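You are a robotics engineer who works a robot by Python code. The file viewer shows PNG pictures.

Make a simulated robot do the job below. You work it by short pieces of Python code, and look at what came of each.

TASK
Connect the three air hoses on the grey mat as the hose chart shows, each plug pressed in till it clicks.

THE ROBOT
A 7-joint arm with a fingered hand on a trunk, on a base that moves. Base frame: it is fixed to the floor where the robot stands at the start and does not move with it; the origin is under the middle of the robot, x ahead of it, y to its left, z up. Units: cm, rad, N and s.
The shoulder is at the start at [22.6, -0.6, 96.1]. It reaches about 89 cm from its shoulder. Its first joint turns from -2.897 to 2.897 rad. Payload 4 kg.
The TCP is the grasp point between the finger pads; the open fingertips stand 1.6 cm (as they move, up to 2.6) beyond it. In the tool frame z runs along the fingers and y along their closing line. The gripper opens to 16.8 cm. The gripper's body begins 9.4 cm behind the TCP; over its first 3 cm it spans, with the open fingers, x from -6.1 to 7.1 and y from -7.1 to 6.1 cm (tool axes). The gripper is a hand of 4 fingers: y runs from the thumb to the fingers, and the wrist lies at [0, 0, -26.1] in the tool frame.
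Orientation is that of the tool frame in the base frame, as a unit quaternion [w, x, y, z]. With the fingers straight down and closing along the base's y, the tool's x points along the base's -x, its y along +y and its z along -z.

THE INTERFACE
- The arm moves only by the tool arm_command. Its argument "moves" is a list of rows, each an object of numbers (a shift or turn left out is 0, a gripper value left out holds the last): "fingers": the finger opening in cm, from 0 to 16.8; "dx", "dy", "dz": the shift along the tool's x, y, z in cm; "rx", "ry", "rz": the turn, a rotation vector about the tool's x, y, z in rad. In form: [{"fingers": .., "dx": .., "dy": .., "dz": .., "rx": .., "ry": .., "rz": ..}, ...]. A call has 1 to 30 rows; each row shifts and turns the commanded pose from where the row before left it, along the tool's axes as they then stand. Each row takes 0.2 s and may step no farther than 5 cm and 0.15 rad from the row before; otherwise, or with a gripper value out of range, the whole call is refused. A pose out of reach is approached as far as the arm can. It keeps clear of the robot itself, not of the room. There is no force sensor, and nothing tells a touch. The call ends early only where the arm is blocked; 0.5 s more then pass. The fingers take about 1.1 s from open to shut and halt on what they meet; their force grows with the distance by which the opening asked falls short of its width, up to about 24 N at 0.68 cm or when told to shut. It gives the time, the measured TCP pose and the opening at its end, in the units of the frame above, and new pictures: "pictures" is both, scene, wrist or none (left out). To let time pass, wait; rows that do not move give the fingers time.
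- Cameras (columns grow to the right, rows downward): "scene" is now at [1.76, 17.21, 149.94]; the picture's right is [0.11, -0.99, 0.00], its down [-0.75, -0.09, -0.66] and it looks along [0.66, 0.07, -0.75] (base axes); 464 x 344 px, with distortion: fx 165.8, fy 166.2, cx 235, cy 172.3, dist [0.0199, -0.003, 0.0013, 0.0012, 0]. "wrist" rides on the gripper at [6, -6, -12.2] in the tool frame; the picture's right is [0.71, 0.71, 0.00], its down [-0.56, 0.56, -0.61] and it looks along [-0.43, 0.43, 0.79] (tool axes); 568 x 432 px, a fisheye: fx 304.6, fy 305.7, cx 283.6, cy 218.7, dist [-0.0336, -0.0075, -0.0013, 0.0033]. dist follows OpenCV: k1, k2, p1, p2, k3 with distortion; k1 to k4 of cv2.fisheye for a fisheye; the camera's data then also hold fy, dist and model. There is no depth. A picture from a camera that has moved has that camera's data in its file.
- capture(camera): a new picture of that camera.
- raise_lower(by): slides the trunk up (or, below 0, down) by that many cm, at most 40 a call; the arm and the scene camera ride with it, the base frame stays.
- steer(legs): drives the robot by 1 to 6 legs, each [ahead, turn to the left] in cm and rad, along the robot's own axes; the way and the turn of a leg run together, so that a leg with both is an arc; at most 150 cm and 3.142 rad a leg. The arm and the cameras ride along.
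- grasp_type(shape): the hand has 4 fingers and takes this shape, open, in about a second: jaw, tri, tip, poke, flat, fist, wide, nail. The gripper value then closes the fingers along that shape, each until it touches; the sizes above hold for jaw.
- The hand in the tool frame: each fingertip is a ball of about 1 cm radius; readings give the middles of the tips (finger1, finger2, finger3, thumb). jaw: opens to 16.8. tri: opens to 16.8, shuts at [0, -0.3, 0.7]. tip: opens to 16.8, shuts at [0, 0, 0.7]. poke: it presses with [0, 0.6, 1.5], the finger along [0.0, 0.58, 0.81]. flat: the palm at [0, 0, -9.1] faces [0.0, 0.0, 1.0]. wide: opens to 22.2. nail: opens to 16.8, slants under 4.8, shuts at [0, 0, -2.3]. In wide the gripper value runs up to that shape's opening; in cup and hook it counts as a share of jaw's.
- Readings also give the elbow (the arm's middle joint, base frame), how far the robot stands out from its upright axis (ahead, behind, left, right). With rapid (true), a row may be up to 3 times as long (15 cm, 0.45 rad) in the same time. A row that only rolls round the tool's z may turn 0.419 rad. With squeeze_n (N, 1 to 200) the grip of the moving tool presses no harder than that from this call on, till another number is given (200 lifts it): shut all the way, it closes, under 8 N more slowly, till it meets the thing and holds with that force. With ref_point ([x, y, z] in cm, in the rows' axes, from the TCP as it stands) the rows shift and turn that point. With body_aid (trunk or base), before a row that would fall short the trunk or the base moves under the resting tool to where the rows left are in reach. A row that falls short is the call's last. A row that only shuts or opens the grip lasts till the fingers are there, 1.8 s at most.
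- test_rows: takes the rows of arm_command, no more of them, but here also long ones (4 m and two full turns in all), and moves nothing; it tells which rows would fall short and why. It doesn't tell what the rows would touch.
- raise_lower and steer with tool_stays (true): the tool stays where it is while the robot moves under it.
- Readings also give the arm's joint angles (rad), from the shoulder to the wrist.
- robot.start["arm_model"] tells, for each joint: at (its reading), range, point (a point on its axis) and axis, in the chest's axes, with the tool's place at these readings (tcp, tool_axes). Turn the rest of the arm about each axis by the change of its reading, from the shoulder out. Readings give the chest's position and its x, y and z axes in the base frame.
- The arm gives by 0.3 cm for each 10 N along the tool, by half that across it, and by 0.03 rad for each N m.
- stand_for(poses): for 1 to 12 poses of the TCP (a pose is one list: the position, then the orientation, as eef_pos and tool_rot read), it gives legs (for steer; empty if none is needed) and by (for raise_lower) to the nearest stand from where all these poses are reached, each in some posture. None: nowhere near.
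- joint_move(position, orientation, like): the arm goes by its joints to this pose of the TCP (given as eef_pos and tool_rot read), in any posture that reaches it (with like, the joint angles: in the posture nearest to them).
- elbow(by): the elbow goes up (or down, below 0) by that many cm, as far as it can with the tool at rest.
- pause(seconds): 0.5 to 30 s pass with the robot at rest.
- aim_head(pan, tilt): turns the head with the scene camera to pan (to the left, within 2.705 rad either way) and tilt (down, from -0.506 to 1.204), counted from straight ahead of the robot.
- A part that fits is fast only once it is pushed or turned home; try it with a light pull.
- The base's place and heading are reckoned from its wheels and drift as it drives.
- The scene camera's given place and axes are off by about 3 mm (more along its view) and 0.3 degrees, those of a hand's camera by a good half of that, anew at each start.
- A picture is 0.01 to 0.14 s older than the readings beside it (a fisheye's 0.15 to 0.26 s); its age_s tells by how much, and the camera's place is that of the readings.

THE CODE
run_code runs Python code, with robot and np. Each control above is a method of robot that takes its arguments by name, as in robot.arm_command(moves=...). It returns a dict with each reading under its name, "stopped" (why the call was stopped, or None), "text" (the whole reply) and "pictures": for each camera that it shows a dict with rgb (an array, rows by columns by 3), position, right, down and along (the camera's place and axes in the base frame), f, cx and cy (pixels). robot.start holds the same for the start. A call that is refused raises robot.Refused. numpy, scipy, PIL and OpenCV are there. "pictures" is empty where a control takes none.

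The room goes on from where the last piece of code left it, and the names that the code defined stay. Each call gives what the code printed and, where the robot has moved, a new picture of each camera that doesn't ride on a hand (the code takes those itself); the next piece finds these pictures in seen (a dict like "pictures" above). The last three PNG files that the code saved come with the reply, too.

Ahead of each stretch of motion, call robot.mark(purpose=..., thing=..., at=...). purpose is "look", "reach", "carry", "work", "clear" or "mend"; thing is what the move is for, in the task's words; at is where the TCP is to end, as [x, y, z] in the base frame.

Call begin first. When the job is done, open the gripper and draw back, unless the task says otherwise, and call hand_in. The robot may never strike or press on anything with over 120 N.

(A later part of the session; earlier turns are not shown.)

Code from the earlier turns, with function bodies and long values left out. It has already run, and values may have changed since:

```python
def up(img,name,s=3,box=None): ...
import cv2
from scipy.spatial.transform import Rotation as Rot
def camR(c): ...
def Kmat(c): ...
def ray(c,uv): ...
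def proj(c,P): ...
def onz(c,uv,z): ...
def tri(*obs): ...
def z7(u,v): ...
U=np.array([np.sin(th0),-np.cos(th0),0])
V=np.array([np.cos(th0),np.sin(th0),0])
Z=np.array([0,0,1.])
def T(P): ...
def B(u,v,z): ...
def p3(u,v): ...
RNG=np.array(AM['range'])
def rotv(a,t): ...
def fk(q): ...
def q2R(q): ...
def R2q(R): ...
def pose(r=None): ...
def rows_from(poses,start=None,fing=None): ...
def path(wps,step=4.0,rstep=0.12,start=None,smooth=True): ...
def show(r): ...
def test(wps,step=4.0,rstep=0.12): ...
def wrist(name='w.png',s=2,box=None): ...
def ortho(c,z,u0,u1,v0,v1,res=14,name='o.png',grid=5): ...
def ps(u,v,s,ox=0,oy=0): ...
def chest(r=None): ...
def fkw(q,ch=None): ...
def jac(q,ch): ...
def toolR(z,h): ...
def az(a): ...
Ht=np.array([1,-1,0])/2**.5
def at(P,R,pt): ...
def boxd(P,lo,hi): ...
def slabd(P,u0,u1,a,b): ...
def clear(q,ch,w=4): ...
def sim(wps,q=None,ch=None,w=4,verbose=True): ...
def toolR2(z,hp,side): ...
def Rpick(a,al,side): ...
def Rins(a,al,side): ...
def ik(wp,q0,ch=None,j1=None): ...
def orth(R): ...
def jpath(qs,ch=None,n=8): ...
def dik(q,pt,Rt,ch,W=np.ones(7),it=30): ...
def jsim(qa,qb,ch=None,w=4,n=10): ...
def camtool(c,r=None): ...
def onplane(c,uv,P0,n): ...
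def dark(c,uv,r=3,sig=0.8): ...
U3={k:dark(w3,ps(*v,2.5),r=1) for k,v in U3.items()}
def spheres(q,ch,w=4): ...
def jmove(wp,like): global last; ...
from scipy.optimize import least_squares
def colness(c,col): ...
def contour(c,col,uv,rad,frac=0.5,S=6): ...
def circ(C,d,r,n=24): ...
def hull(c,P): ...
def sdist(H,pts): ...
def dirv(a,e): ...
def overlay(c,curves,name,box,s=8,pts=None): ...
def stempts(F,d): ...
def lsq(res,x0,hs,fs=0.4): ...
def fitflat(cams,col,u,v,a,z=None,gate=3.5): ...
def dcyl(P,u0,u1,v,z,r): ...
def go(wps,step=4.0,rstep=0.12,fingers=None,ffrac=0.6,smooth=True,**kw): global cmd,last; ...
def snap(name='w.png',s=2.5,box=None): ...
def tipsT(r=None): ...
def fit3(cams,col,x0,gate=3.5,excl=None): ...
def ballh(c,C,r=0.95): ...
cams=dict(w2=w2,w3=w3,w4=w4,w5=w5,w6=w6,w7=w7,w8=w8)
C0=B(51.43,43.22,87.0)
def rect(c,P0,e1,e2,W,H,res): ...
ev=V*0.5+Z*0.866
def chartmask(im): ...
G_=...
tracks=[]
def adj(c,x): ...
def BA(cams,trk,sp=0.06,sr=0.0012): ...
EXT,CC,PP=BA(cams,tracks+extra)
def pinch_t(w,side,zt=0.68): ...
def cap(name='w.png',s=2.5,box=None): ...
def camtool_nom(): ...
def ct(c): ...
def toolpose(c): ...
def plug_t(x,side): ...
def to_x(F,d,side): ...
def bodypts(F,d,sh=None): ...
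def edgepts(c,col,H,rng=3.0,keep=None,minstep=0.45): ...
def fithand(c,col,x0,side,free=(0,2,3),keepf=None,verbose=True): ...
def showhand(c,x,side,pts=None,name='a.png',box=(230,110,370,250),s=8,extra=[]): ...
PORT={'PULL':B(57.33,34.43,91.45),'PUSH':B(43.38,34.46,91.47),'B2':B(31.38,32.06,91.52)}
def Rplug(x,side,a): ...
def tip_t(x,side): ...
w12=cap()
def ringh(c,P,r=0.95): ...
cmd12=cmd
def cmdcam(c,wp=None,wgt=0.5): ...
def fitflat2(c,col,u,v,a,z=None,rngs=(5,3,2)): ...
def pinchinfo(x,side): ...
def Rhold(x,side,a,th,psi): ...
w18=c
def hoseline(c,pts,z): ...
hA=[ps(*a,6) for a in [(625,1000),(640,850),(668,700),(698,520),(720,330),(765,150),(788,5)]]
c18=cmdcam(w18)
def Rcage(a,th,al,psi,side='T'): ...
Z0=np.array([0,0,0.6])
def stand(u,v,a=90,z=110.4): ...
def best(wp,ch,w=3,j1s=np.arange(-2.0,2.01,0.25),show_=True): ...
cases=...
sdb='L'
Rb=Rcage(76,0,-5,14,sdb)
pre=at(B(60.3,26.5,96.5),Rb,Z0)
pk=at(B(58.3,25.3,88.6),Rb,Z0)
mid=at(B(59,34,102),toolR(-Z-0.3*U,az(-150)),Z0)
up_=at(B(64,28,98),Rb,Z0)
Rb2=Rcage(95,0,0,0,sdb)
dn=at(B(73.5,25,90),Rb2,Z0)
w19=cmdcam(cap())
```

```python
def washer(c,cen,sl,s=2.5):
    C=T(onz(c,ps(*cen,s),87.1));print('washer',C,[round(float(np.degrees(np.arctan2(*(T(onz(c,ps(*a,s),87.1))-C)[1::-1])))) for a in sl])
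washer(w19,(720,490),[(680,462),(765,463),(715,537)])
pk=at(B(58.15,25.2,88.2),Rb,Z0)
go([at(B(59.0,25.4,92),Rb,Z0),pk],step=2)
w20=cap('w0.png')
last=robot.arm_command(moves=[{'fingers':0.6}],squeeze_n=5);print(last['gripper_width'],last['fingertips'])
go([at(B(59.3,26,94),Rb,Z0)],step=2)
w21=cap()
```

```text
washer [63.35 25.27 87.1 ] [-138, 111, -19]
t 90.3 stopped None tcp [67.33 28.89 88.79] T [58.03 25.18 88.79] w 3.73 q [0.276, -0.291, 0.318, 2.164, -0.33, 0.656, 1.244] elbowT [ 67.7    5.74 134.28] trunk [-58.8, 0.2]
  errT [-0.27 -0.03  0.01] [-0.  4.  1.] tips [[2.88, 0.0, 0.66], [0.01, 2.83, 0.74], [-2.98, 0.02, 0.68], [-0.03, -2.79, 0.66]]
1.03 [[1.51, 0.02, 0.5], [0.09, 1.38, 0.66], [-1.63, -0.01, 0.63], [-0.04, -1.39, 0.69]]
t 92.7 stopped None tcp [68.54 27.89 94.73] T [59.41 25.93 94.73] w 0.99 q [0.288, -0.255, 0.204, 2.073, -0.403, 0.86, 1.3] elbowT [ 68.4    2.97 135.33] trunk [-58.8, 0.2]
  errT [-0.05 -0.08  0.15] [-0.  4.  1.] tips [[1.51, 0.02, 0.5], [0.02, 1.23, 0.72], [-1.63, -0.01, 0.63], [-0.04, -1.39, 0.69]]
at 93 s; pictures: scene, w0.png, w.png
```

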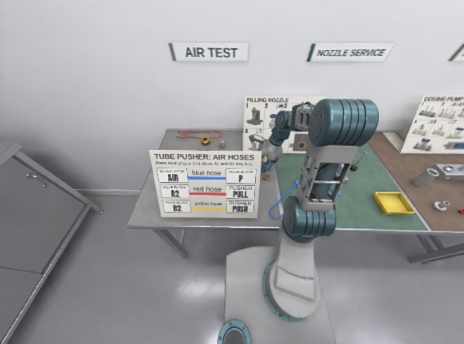

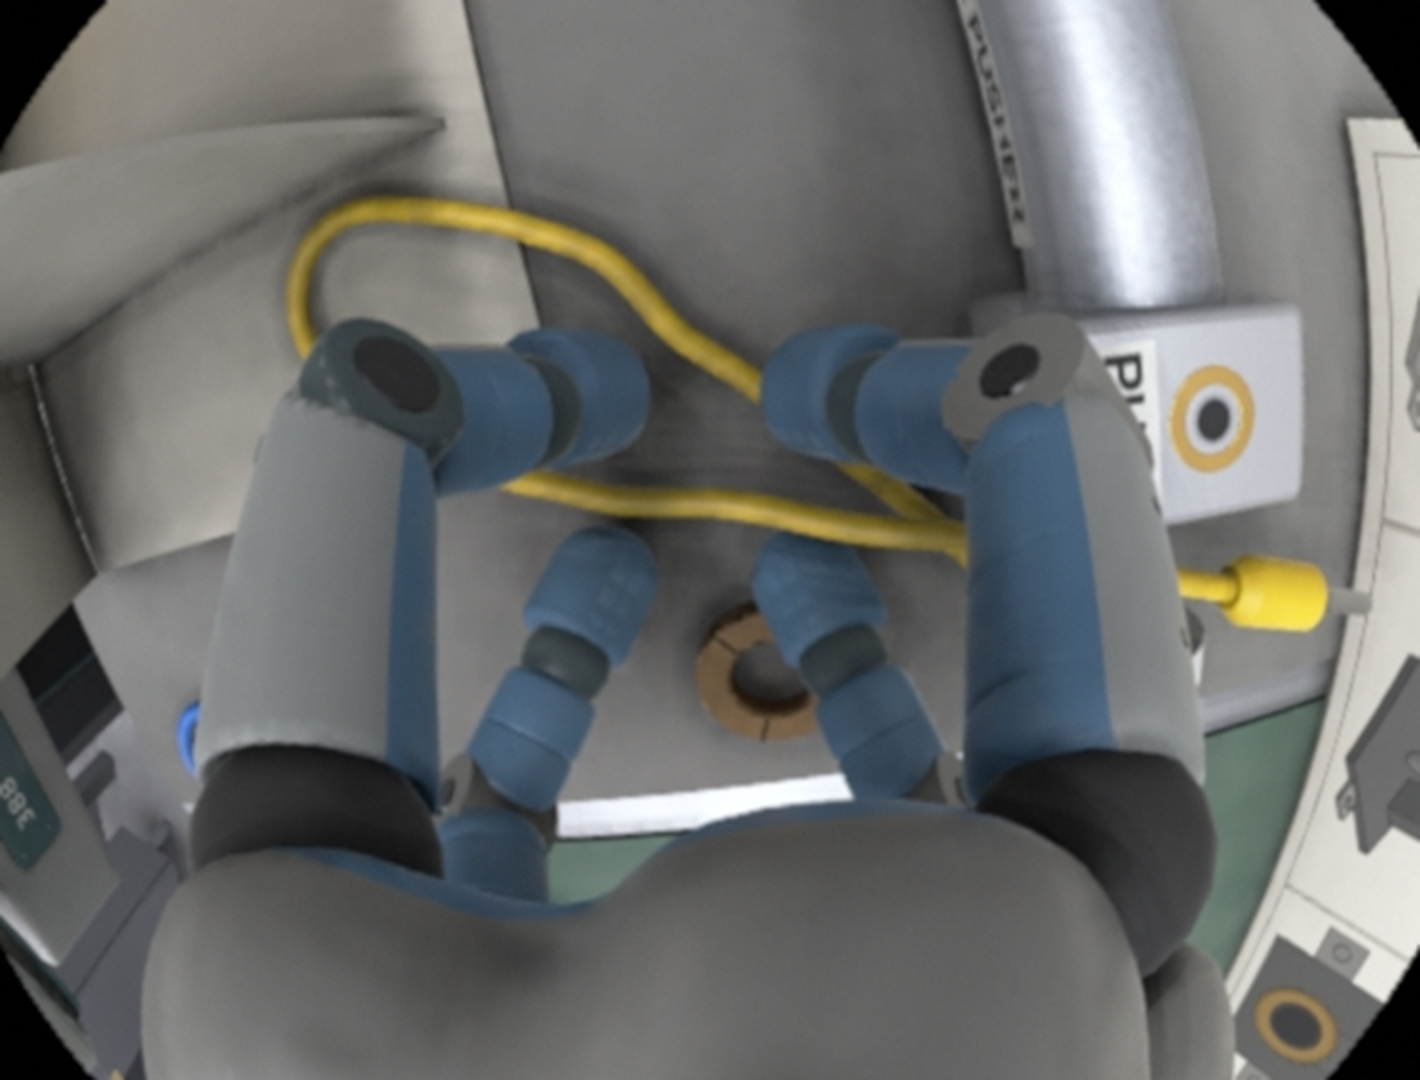

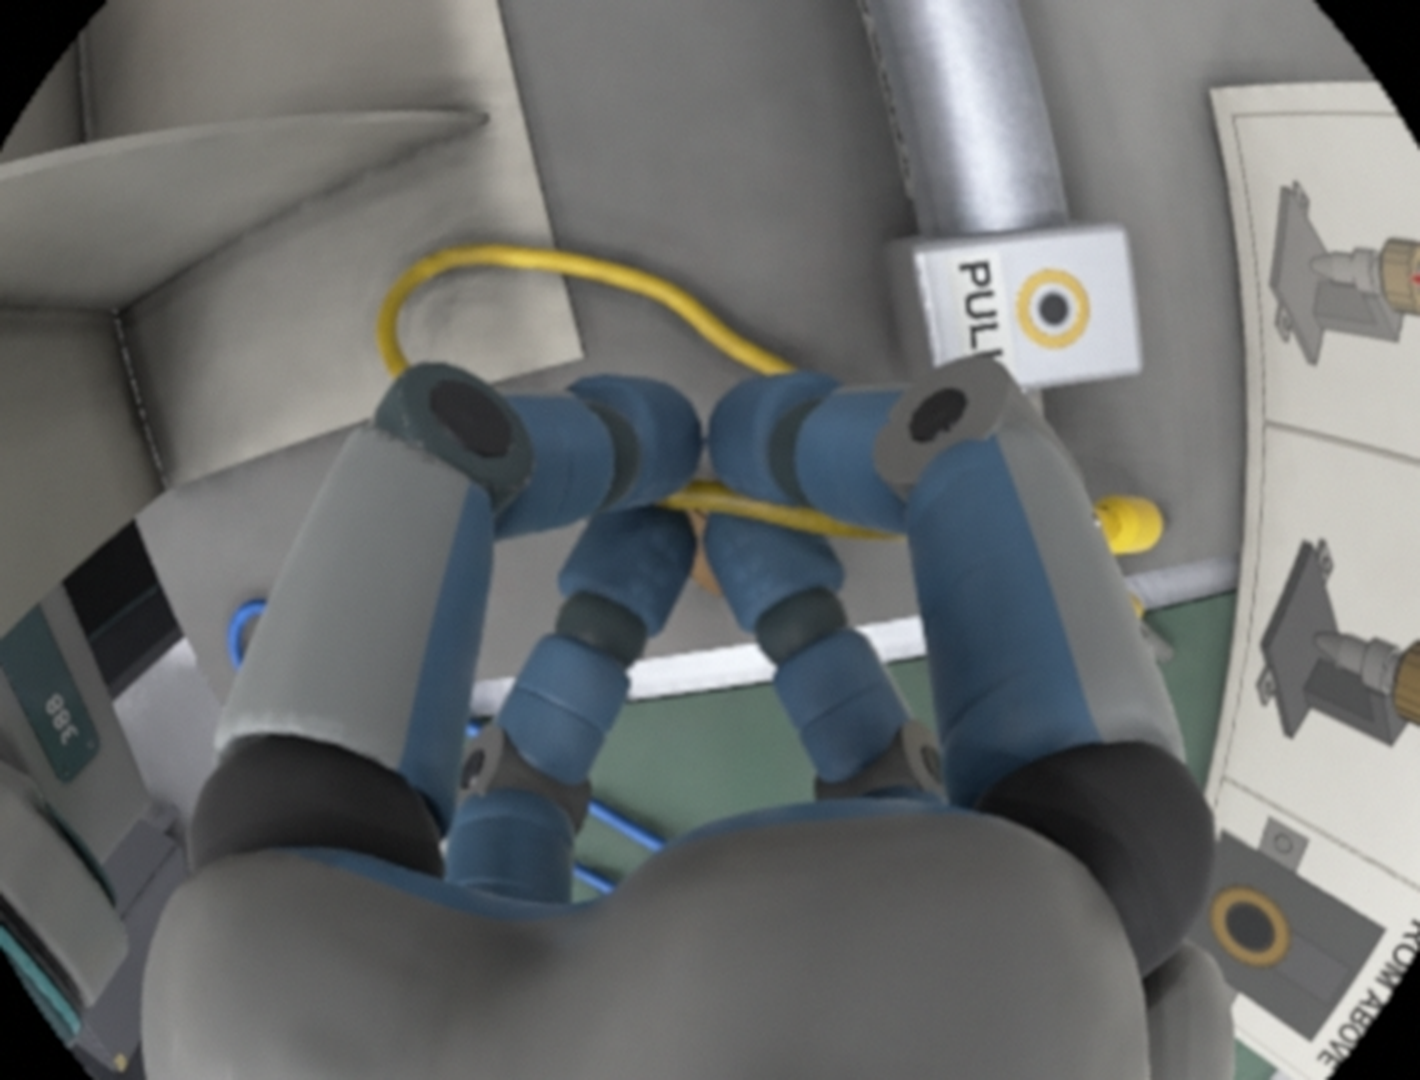

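```python
Rb2=Rcage(92,0,0,0,sdb)
wps=[at(B(62,27.5,101),Rb,Z0),at(B(77,27,101),Rb2,Z0)]
sim(wps+[at(B(77,23.5,89.8),Rb2,Z0)],w=1)
robot.mark(purpose='mend',thing='yellow hose, onto the open mat',at=list(map(float,B(77,23.5,90.4))))
go(wps,step=2.2,rstep=0.1)
w22=cap()
sc=robot.capture(camera='scene')['pictures']['scene'];up(sc['rgb'],'s.png',10,(240,115,340,230))
```

```text
[ 62.15  27.52 101.58] q [ 0.32 -0.18  0.16  1.87 -0.59  1.1   1.42] err 0.00 marg 0.51 [(3.5, 'chart1', 'palm'), (4.4, 'pusher', 'dist'), (7.5, 'washer', 'dist')] sh [68.61 -5.95]
[ 77.   27.  101.6] q [ 0.51 -0.34  0.13  1.86 -0.    1.16  0.59] err 0.00 marg 0.70 [(4.8, 'chart1', 'prox'), (9.3, 'table', 'link1'), (10.2, 'pusher', 'dist')] sh [71.51 -7.19]
[77.  23.5 90.4] q [ 0.54 -0.38  0.23  2.17 -0.    0.74  0.59] err 0.02 marg 0.39 [(3.7, 'table', 'dist'), (8.6, 'chart1', 'cam'), (9.3, 'washer', 'dist')] sh [72.02 -7.49]
t 96.4 stopped None tcp [ 75.94  11.98 101.54] T [ 76.93  26.91 101.54] w 0.99 q [0.518, -0.36, 0.127, 1.855, 0.003, 1.159, 0.595] elbowT [ 72.53  -0.55 135.82] trunk [-58.8, 0.2]
  errT [-0.07 -0.09 -0.06] [-4. -1.  1.] tips [[1.51, 0.02, 0.5], [0.02, 1.23, 0.72], [-1.63, -0.01, 0.63], [-0.04, -1.39, 0.69]]
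at 97 s; pictures: scene, w.png, s.png
```

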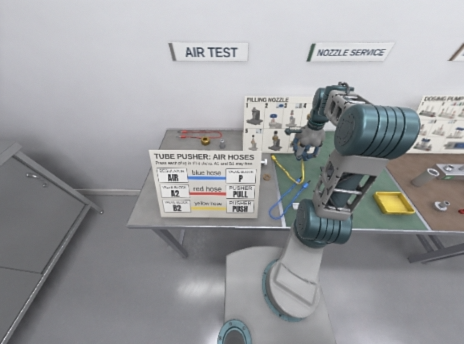

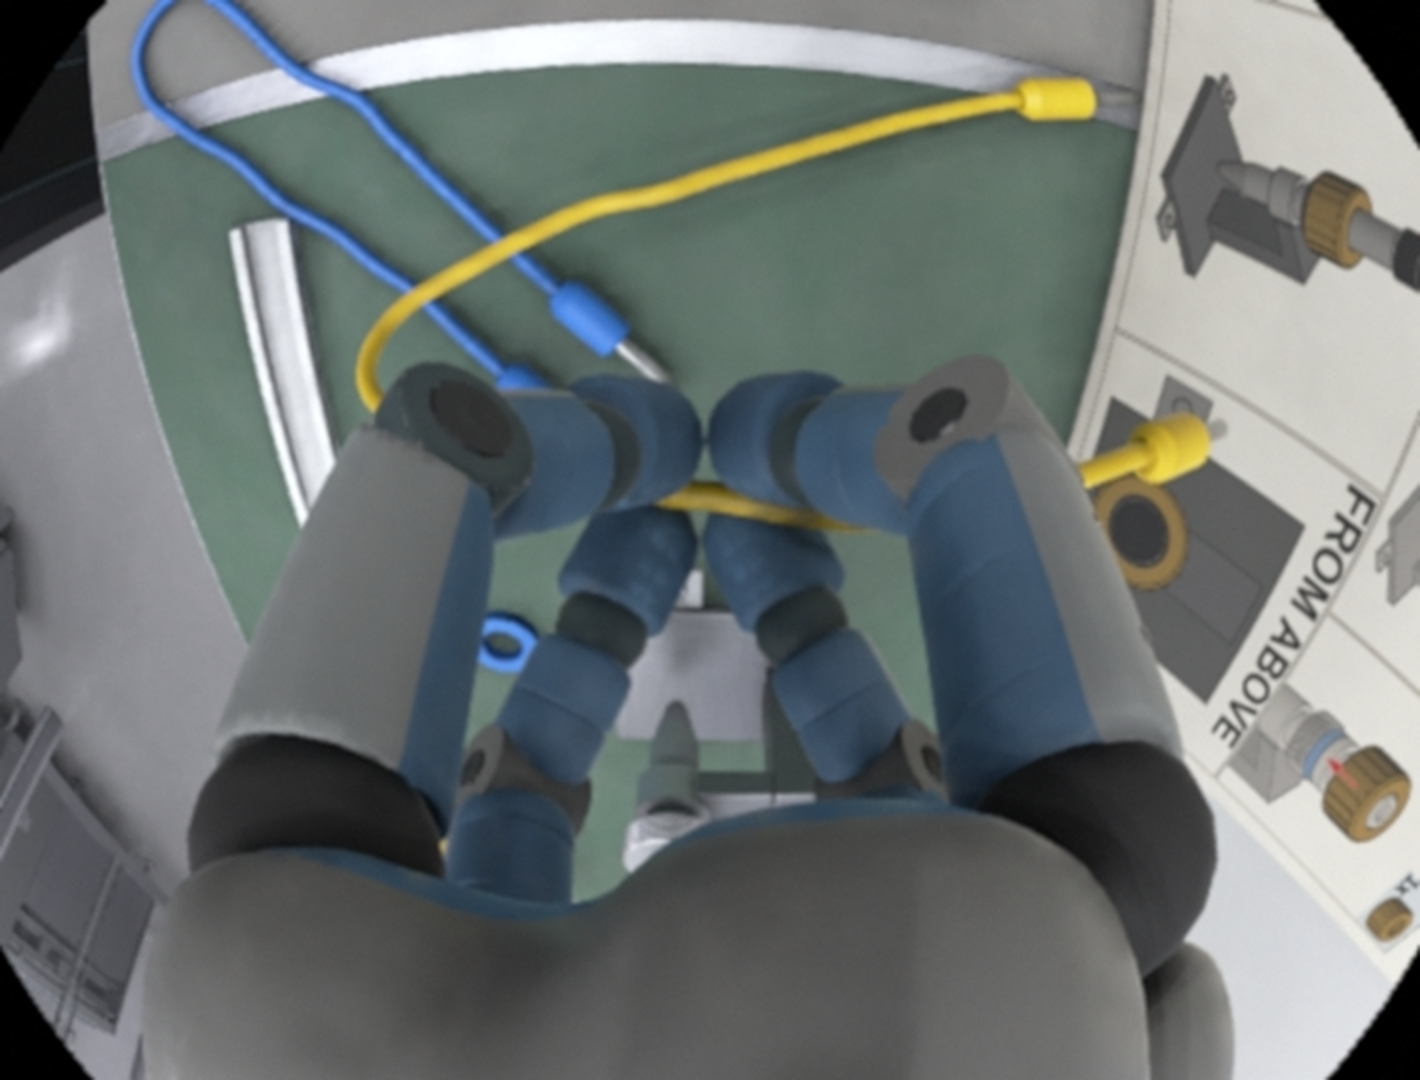

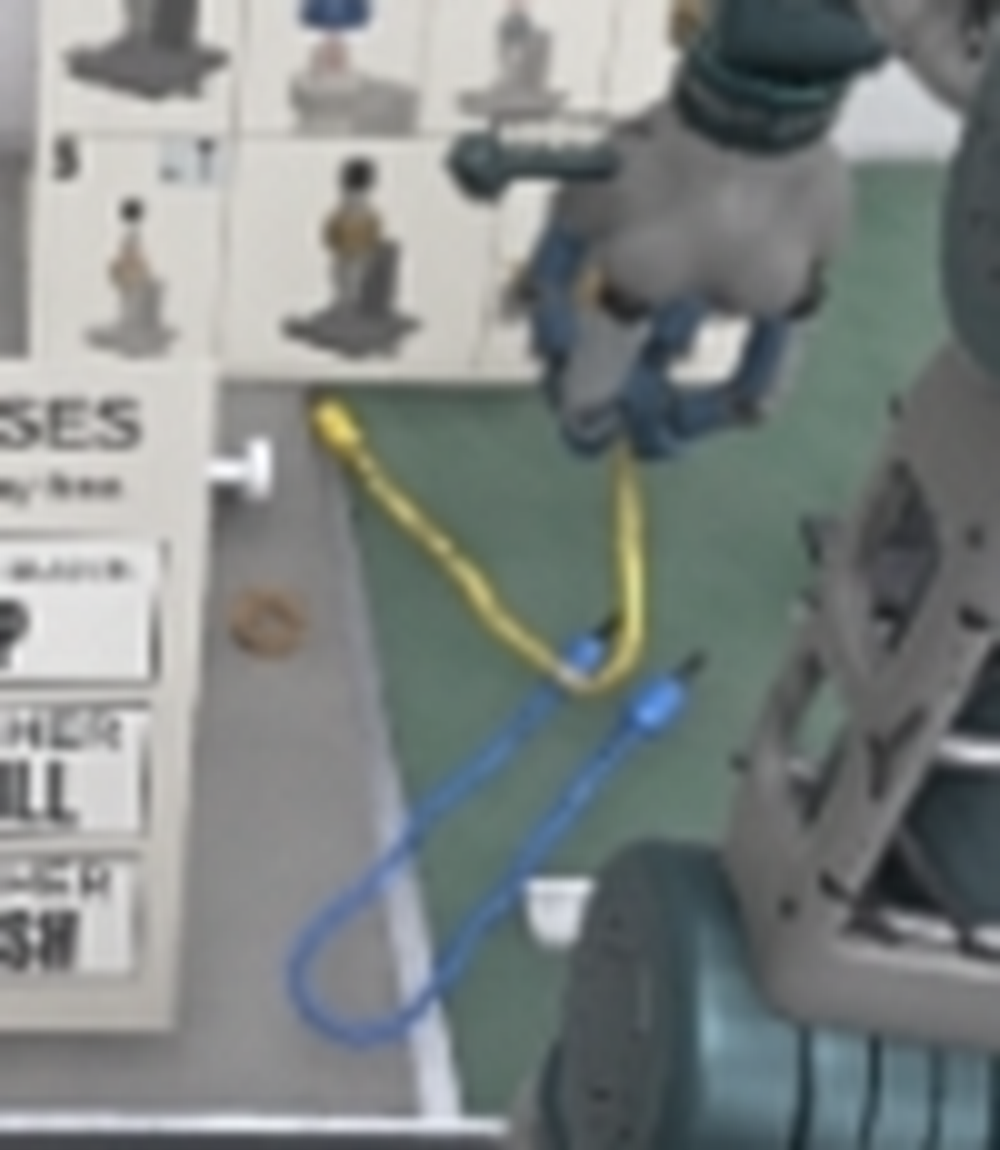

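```python
go([at(B(78.5,24.5,95),Rb2,Z0),at(B(78.5,22,90.2),Rb2,Z0)],step=2,rstep=0.1)
robot.mark(purpose='clear',thing='yellow hose',at=list(map(float,B(76,28,101))))
last=robot.arm_command(moves=[{'fingers':4.0}],squeeze_n=7)
Rv=toolR(-Z,az(135))
go([at(B(78,24,95),Rb2,Z0),at(B(76,30,102),Rv,Z0)],step=3)
w23=cmdcam(cap())
sc=robot.capture(camera='scene')['pictures']['scene'];up(sc['rgb'],'s.png',10,(240,115,340,230))
```

```text
t 99.0 stopped None tcp [71.8   8.71 91.07] T [78.43 21.85 91.07] w 0.99 q [0.579, -0.379, 0.176, 2.213, 0.003, 0.752, 0.557] elbowT [ 74.2   -0.07 135.34] trunk [-58.8, 0.2]
  errT [-0.07 -0.15  0.27] [-4. -1. -2.] tips [[1.51, 0.02, 0.5], [0.02, 1.23, 0.72], [-1.63, -0.01, 0.63], [0.04, -1.45, 0.6]]
t 102.6 stopped None tcp [ 78.48  13.93 102.54] T [ 76.06  29.99 102.54] w 4.25 q [0.382, -0.204, 0.202, 1.726, 0.002, 1.215, 1.4] elbowT [ 71.39   2.05 135.31] trunk [-58.8, 0.2]
  errT [ 0.06 -0.01 -0.06] [0. 0. 0.] tips [[3.0, -0.07, 0.64], [0.02, 3.03, 0.63], [-3.05, 0.01, 0.54], [-0.04, -2.94, 0.56]]
at 103 s; pictures: scene, w.png, s.png
```

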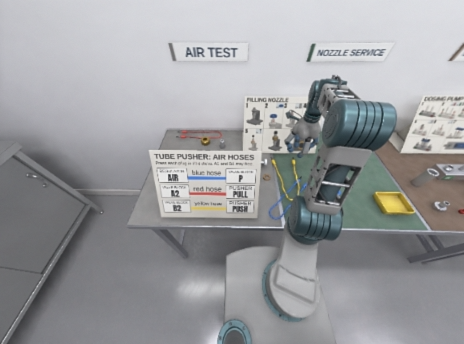

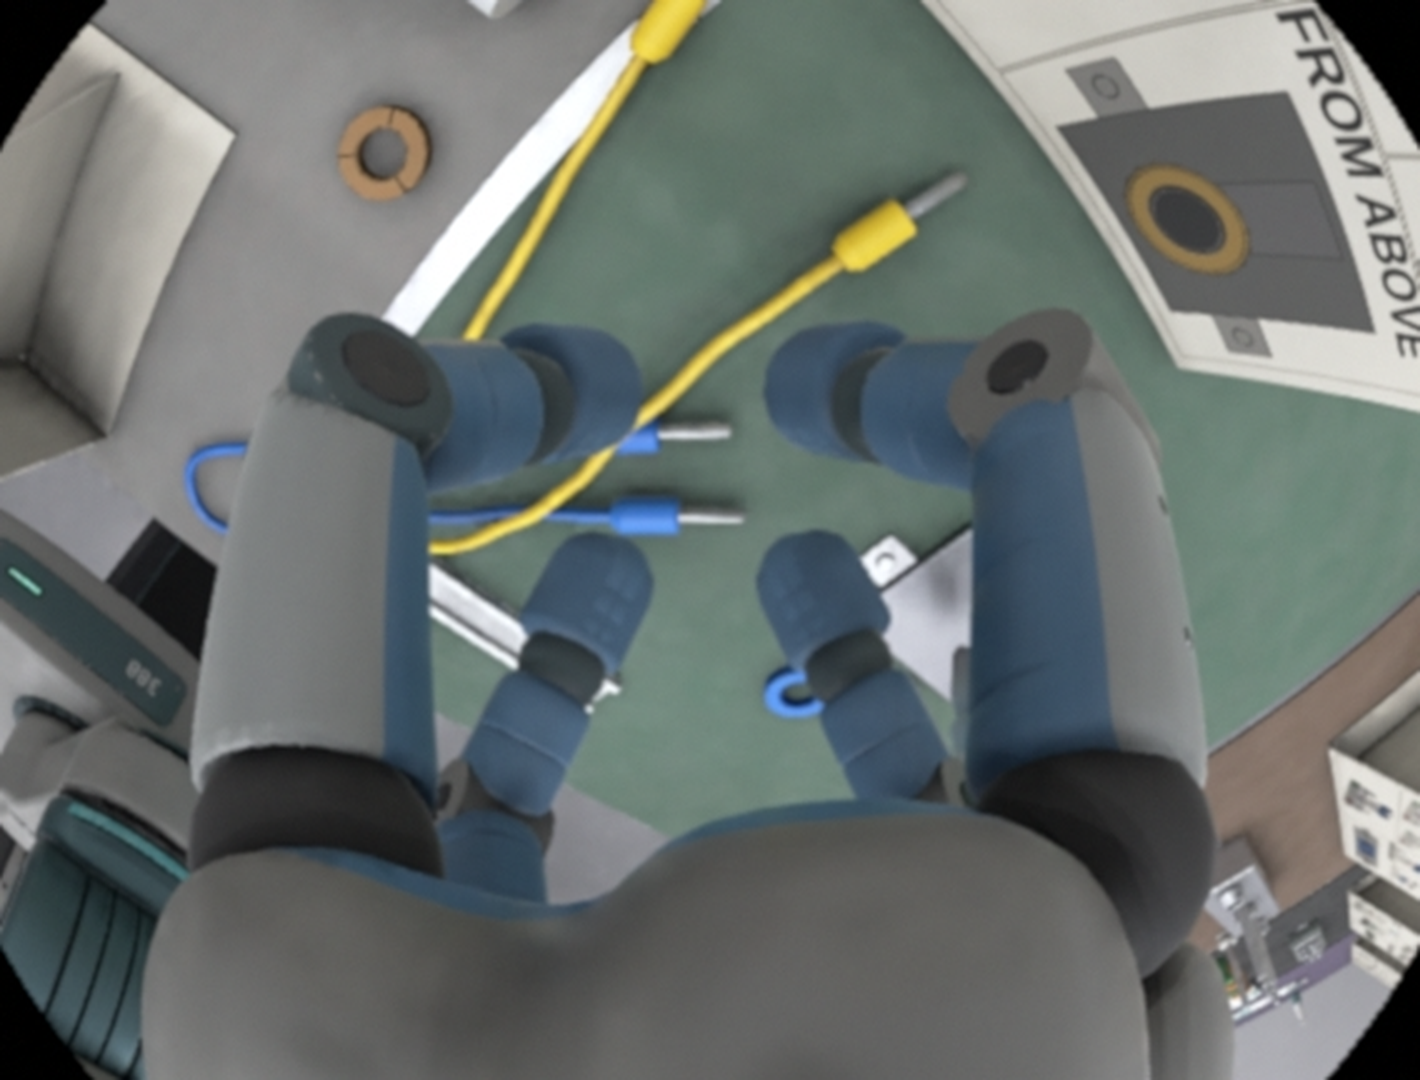

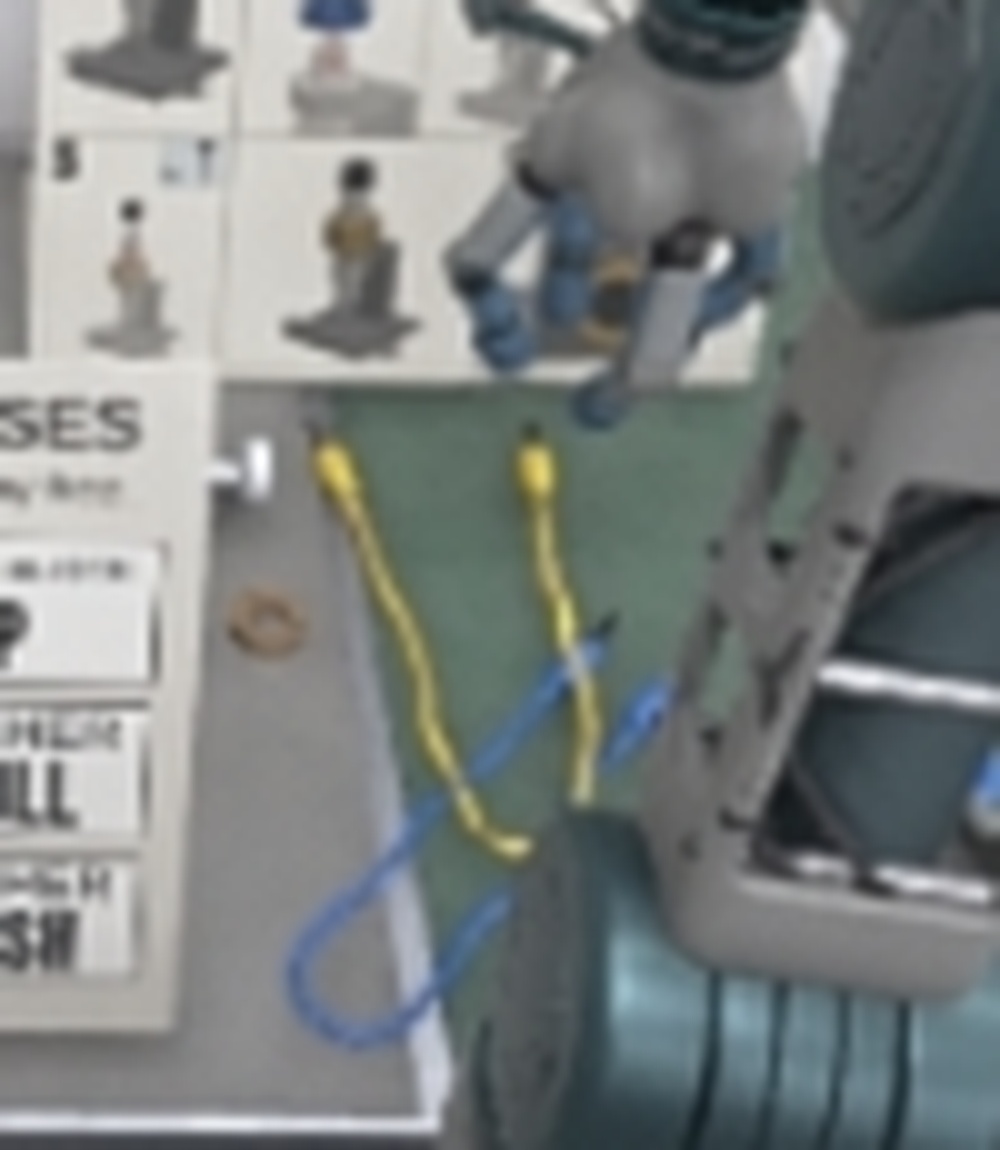

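```python
P1=T(onz(w23,ps(905,215,2.5),87.3));P2=T(onz(w23,ps(965,178,2.5),87.3));print(P1,P2)
xA=fitflat2(w23,'y',P1[0],P1[1],np.degrees(np.arctan2(*(P2-P1)[1::-1])))
ortho(w23,87.3,60,92,14,44,res=36,name='o1.png',grid=2)
```

```text
[79.27 36.92 87.3 ] [79.64 39.67 87.3 ]
flat fit [79.28 36.95 84.25] res 0.16 86
at 103 s; pictures: o1.png
```

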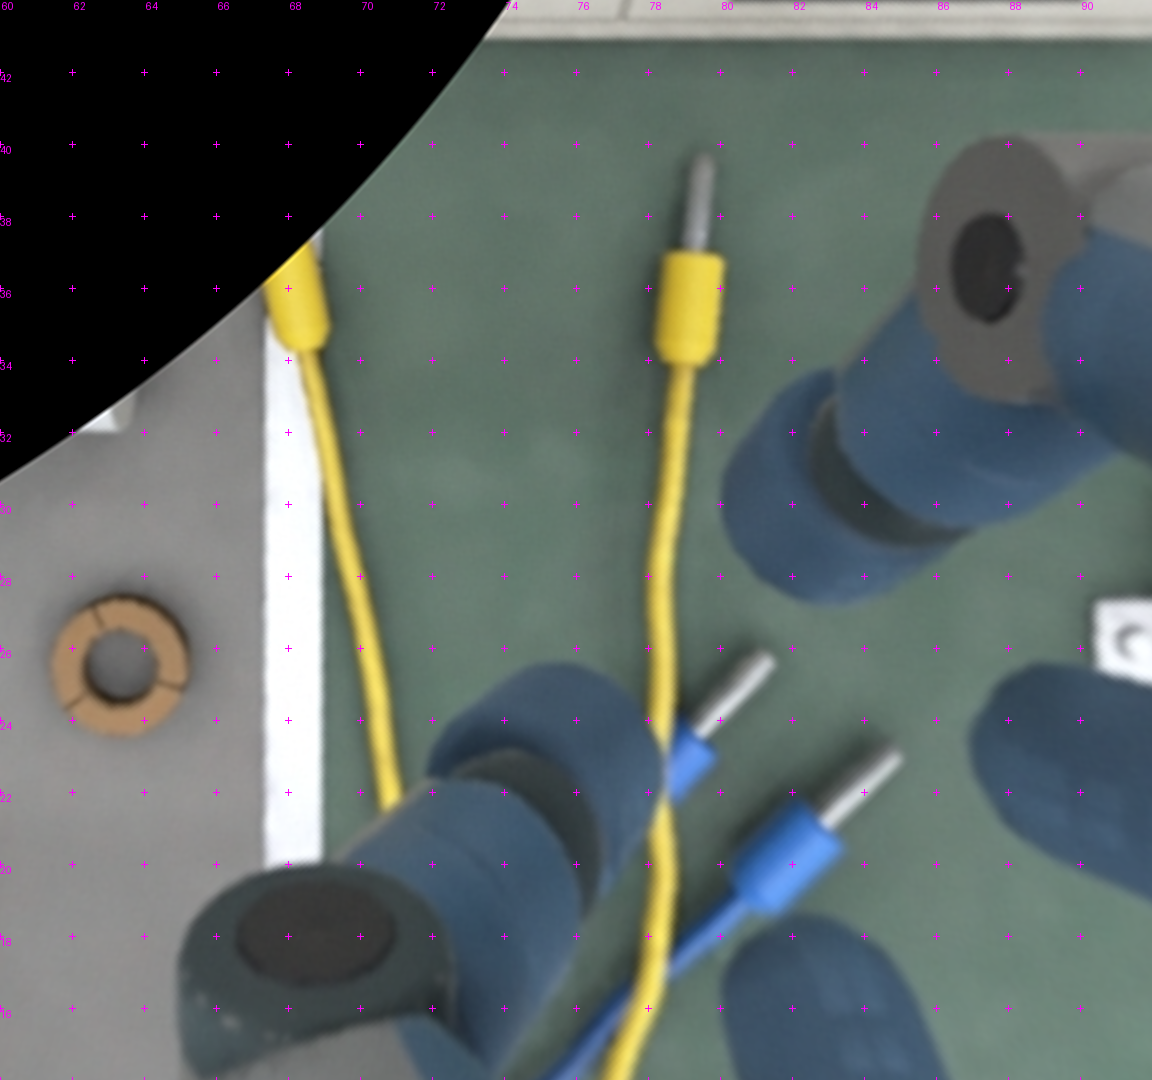

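```python
sd='T'
p1=at(B(78,31,98),Rcage(88,0,25,0),Z0)
q=sim([p1],w=4)
robot.mark(purpose='reach',thing='yellow hose, first plug',at=list(map(float,B(79.2,36,89))))
go([p1],step=3,rstep=0.14)
wpre=cmdcam(cap('w0.png'))
last=robot.steer(legs=[[0,1.57],[24,0],[0,-1.58]],tool_stays=True);show(last);print(last['robot x, y, heading'],T(last['chest position']))
cmd=pose()
w24=cap()
```

```text
[77.99 30.75 98.54] q [ 0.39 -0.04 -0.05  2.27 -0.14  0.49  2.15] err 0.02 marg 0.29 [(9.3, 'table', 'link1'), (13.1, 'pusher', 'dist'), (13.6, 'washer', 'dist')] sh [69.68 -6.32]
t 104.7 stopped None tcp [79.77 12.34 98.62] T [78.01 30.6  98.62] w 4.25 q [0.375, -0.021, -0.054, 2.279, -0.15, 0.49, 2.147] elbowT [ 70.36  -4.14 136.86] trunk [-58.8, 0.2]
  errT [ 0.02 -0.15  0.08] [ 6. -4. -1.] tips [[3.0, -0.07, 0.64], [0.02, 3.03, 0.63], [-3.05, 0.01, 0.54], [-0.04, -2.94, 0.56]]
t 135.8 stopped None tcp [79.9  14.46 98.54] T [76.09 31.5  98.54] w 4.25 q [0.983, -0.243, 0.449, 1.62, -0.353, 0.693, 1.953] elbowT [ 60.99  -1.66 132.48] trunk [-58.8, 0.2]
[9.97, 26.78, 0.422] [ 38.48 -28.65 110.39]
at 136 s; pictures: scene, w0.png, w.png
```

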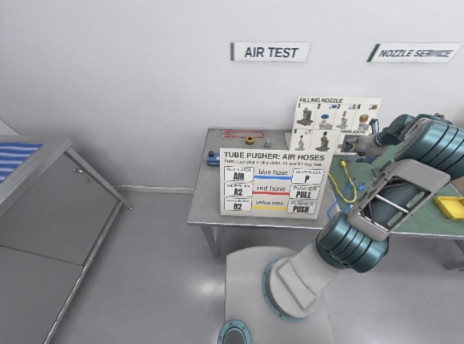

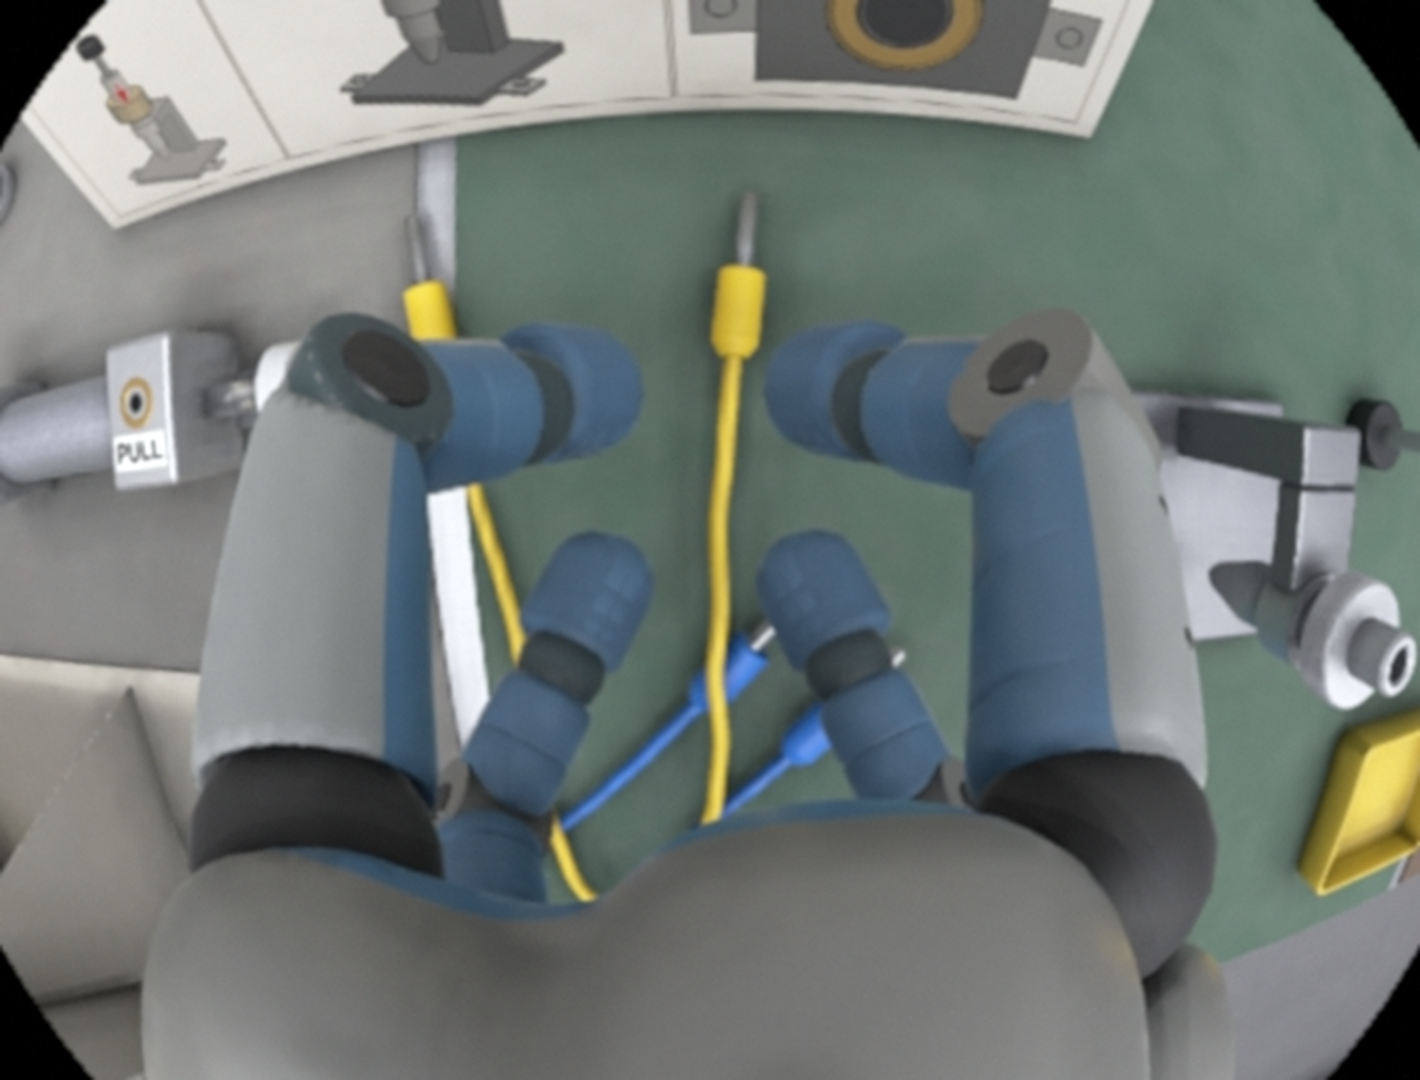

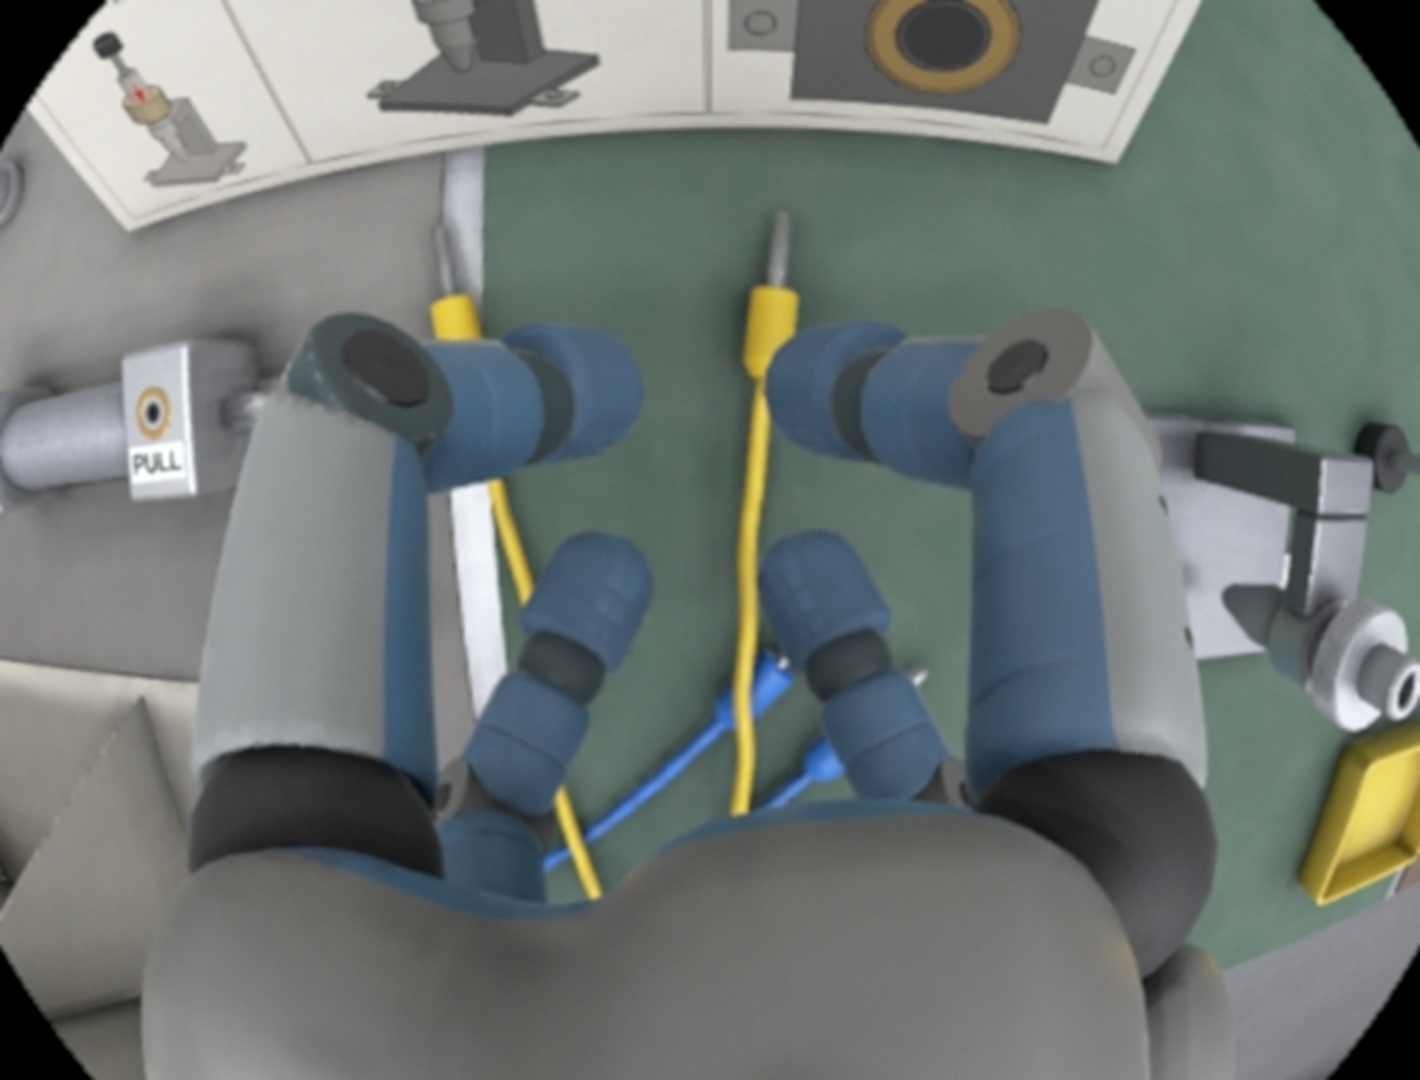

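```python
def ringfind(c,P,srch=0.7,ret=False):
    res=25;W=1.35+srch;xs=np.arange(-W,W+1e-6,1/res);XX,YY=np.meshgrid(xs,xs)
    uv=proj(c,P+XX.reshape(-1,1)*U+YY.reshape(-1,1)*V).astype(np.float32).reshape(len(xs),len(xs),2)
    if uv.min()<0 or uv[...,0].max()>567 or uv[...,1].max()>431: 
        if not(8<proj(c,P)[0]<560 and 8<proj(c,P)[1]<424): return None
    im=cv2.remap(c['rgb'],uv[...,0],uv[...,1],cv2.INTER_CUBIC).astype(np.float32)
    f=(im[...,0]-im[...,2])/(im.mean(2)+20)
    t=np.arange(-1.2,1.2001,1/res);rr=np.hypot(*np.meshgrid(t,t));tp=((rr>0.6)&(rr<0.95)).astype(np.float32)
    px=np.linalg.norm(P-c['position'])/305*res;tp=cv2.GaussianBlur(tp,(0,0),max(0.8,1.1*px))
    m=cv2.matchTemplate(f,tp,cv2.TM_CCOEFF_NORMED);j,i=np.unravel_index(m.argmax(),m.shape)
    if i in(0,m.shape[1]-1) or j in(0,m.shape[0]-1): return None
    dx=0.5*(m[j,i-1]-m[j,i+1])/(m[j,i-1]-2*m[j,i]+m[j,i+1]);dy=0.5*(m[j-1,i]-m[j+1,i])/(m[j-1,i]-2*m[j,i]+m[j+1,i])
    du=(i+dx-(m.shape[1]-1)/2)/res;dv=(j+dy-(m.shape[0]-1)/2)/res
    return proj(c,P+du*U+dv*V),float(m.max()),np.array([du,dv])
PT=dict(PULL=(57.33,34.43,91.45),PUSH=(43.38,34.46,91.47),B2=(31.38,32.06,91.5),B1=(27.0,32.06,91.5),A2=(31.3,37.08,91.5),A1=(26.95,37.1,91.5),P=(22.6,34.43,91.5),AIR=(12.0,34.43,91.5))
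def unadj(c): return adj(c,-EXT)
cams2=dict(cams);cams2.update(w12=unadj(cmdcam(w12,cmd12)),w18=unadj(c18),w19=unadj(w19),w20=unadj(w20),w21=unadj(w21),wpre=unadj(wpre))
trk=[]
for n,p in PT.items():
    o={}
    for k,c in cams2.items():
        f=ringfind(adj(c,EXT),B(*p))
        if f and f[1]>0.8: o[k]=f[0];print(n,k,'%.2f'%f[1],f[2],end=' | ')
    print();trk.append({'o':o})
```

```text
PULL w3 0.99 [-0.    0.04] | PULL w5 0.91 [ 0.09 -0.14] | PULL w12 0.99 [ 0.09 -0.05] | PULL w18 0.85 [-0.36 -0.49] | PULL w19 0.99 [-0.05 -0.16] | PULL w20 0.98 [-0.18 -0.19] | PULL w21 0.99 [-0.09 -0.22] | PULL wpre 0.98 [-0.22  0.2 ] | 
PUSH w3 0.98 [-0.    0.02] | PUSH w4 0.85 [ 0.07 -0.05] | PUSH w18 0.98 [-0.33 -0.41] | 
B2 w3 0.92 [-0.04  0.01] | B2 w12 0.95 [ 0.38 -0.05] | B2 w18 0.86 [-0.47 -0.32] | 
B1 w3 0.91 [-0.02  0.03] | B1 w12 0.92 [ 0.47 -0.04] | B1 w18 0.80 [-0.5  -0.29] | 
A2 w3 0.93 [ 0.06 -0.02] | A2 w18 0.81 [-0.14 -0.42] | 
A1 w3 0.91 [ 0.04 -0.04] | A1 w12 0.87 [ 0.52 -0.19] | 
P w3 0.87 [0.02 0.03] | P w12 0.87 [ 0.56 -0.04] |
at 136 s; pictures: none, as the robot has not moved
```

```python
def ringfind2(c,P,pre=None):
    return ringfind(c,P if pre is None else pre,0.35)
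trk[1]['o']['w12']=np.array(ps(305,460,6,180,60))
trk[6]['o']['w18']=np.array(ps(986,235,2.5));trk[5]['o']['w18']=np.array(ps(942,281,2.5))
trk[7]['o']={'w3':U3['AIR'],'w12':dark(w12,ps(1066,290,2.5),1),'w18':dark(w18,ps(1051,232,2.5),1)}
# chart patches in the newer views
def chartobs(c,tracks,ref,s_=9,h=15):
    im,_=rect(c,C0-2*U-2*ev,U,ev,44,34,10);g=cv2.GaussianBlur(cv2.cvtColor(im,cv2.COLOR_RGB2GRAY).astype(np.float32),(0,0),2.0);out={}
    for n,t in enumerate(tracks):
        x,y=t['xy'];k=[k for k in('w5','w8','w4','w7','w3') if k in t['o']][0]
        # where this track's point lies in view k's rectified picture
        Pk=onplane(cams[k],t['o'][k],C0_old,np.cross(U_old,ev_old));xk=(Pk-C0_old)@U_old*10+20;yk=340-((Pk-C0_old)@ev_old*10+20)
        tp=cv2.getRectSubPix(G_[k],(2*h+1,2*h+1),(float(xk),float(yk)))
        m=cv2.matchTemplate(g[y-h-s_:y+h+s_+1,x-h-s_:x+h+s_+1],tp,cv2.TM_CCOEFF_NORMED);j,i=np.unravel_index(m.argmax(),m.shape)
        if m.max()<0.965 or i in(0,2*s_) or j in(0,2*s_): continue
        dx=0.5*(m[j,i-1]-m[j,i+1])/(m[j,i-1]-2*m[j,i]+m[j,i+1]);dy=0.5*(m[j-1,i]-m[j+1,i])/(m[j-1,i]-2*m[j,i]+m[j+1,i])
        out[n]=proj(c,C0-2*U-2*ev+U*(x+i-s_+dx)/10+ev*(34-(y+j-s_+dy)/10))
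    return out
C0_old,U_old,ev_old=C0.copy(),U.copy(),ev.copy()
for k in('w12','w18','w19','w20','w21','wpre'):
    o=chartobs(cams2[k],tracks,None);print(k,len(o))
    for n,uv in o.items(): tracks[n]['o'][k]=uv
EXT2,CC2,PP2=BA(cams2,tracks+trk,sp=0.09,sr=0.003)
for n,p in zip(PT,PP2[-8:]): print(n,T(p))
```

```text
w12 0
w18 3
w19 9
w20 4
w21 6
wpre 7
ext [ 0.09 -0.01 -0.01] [0.66 0.17 1.81] sd [0.04 0.06 0.07] [1.34 1.43 1.88] px 0.09834830294833537
w2 [ 0.03 -0.01 -0.  ] [1.05 0.56 1.02]
w3 [-0.02 -0.12 -0.02] [-0.31  0.71  2.  ]
w4 [-0.01  0.07  0.02] [ 2.51 -0.89  0.99]
w5 [-0.1  -0.03  0.09] [1.23 1.3  6.02]
w6 [ 0.   -0.03  0.05] [-0.71 -0.93 -1.19]
w7 [-0.03  0.01  0.04] [-1.21  0.16  0.  ]
w8 [ 0.08  0.06 -0.06] [-1.2  -0.36  0.2 ]
w12 [ 0.08 -0.1   0.  ] [2.9  0.61 0.6 ]
w18 [-0.13  0.15 -0.1 ] [ -6.13  -2.74 -16.32]
w19 [-0.03 -0.07 -0.05] [-0.83  1.43 -0.76]
w20 [ 0.01  0.01 -0.01] [-0.   -0.5   1.48]
w21 [ 0.06 -0.01 -0.  ] [ 2.83 -0.69  1.14]
wpre [0.07 0.08 0.03] [-0.59  1.35 -2.35]
PULL [57.27 34.38 91.38]
PUSH [43.31 34.37 91.34]
B2 [31.14 31.98 91.2 ]
B1 [26.7  31.98 91.15]
A2 [31.1  37.01 91.12]
A1 [26.67 37.   91.11]
P [22.33 34.37 91.19]
AIR [11.58 34.29 91.15]
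at 136 s; pictures: none, as the robot has not moved
```

```python
def BA(cams,trk,sp=0.07,sr=0.0015,loose={}):
    ks=list(cams);n=len(ks)
    P0=np.array([tri(*[(cams[k],uv) for k,uv in t['o'].items()])[0] for t in trk])
    idx={k:[i for i,t in enumerate(trk) if k in t['o']] for k in ks};uvs={k:np.array([trk[i]['o'][k] for i in idx[k]]) for k in ks}
    sg=np.array([np.array([sp]*3+[sr]*3)*loose.get(k,1) for k in ks])
    def res(x):
        e=x[:6];pv=x[6:6+6*n].reshape(n,6);P=P0+x[6+6*n:].reshape(-1,3)
        out=[e/np.array([.15]*3+[.003]*3),(pv/sg).ravel()]
        for j,k in enumerate(ks):
            if idx[k]: out.append(((proj(adj(cams[k],e+pv[j]),P[idx[k]])-uvs[k])/0.2).ravel())
        return np.concatenate(out)
    s_=least_squares(res,np.zeros(6+6*n+3*len(trk)),loss='soft_l1',f_scale=2,x_scale='jac')
    cov=np.linalg.inv(s_.jac.T@s_.jac);x=s_.x
    print('ext',x[:3],x[3:6]*1000,'sd',np.sqrt(np.diag(cov))[:3],np.sqrt(np.diag(cov))[3:6]*1000,'px',np.std(s_.fun[6+6*n:])*.2)
    pv=x[6:6+6*n].reshape(n,6)
    for k,v in zip(ks,pv):print(k,v[:3],v[3:]*1000)
    return x[:6],{k:adj(cams[k],x[:6]+pv[j]) for j,k in enumerate(ks)},P0+x[6+6*n:].reshape(-1,3)
EXT2,CC2,PP2=BA(cams2,tracks+trk,loose={'w18':10,'w5':3,'w12':2.5})
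for n,p in zip(PT,PP2[-8:]): print(n,T(p))
```

```text
ext [ 0.1  -0.01  0.  ] [1.49 0.65 2.23] sd [0.04 0.05 0.06] [1.02 1.09 1.53] px 0.09716008944768238
w2 [ 0.02 -0.01 -0.01] [0.5  0.02 0.28]
w3 [-0.04 -0.09 -0.01] [-0.9  -0.23  1.5 ]
w4 [-0.06  0.06  0.01] [ 1.53 -1.36  0.48]
w5 [-0.15 -0.04  0.08] [1.29 2.34 6.51]
w6 [-0.02 -0.04  0.04] [-0.27 -0.33 -0.79]
w7 [-0.04  0.01  0.04] [-0.42  0.33 -0.01]
w8 [ 0.07  0.05 -0.07] [-0.47 -0.13  0.19]
w12 [ 0.05 -0.1   0.01] [1.25 0.08 0.17]
w18 [-0.25 -0.02 -0.14] [-13.69   1.02 -20.53]
w19 [-0.02 -0.05 -0.05] [-0.96  1.33 -1.18]
w20 [ 0.01  0.02 -0.01] [-0.03 -0.31  0.77]
w21 [ 0.06 -0.02  0.01] [ 1.75 -0.53  0.62]
wpre [0.07 0.08 0.03] [-0.26  1.14 -2.04]
PULL [57.28 34.4  91.35]
PUSH [43.3  34.41 91.28]
B2 [31.11 32.02 91.15]
B1 [26.68 32.02 91.11]
A2 [31.11 37.04 91.12]
A1 [26.68 37.03 91.11]
P [22.34 34.4  91.17]
AIR [11.61 34.33 91.16]
at 136 s; pictures: none, as the robot has not moved
```

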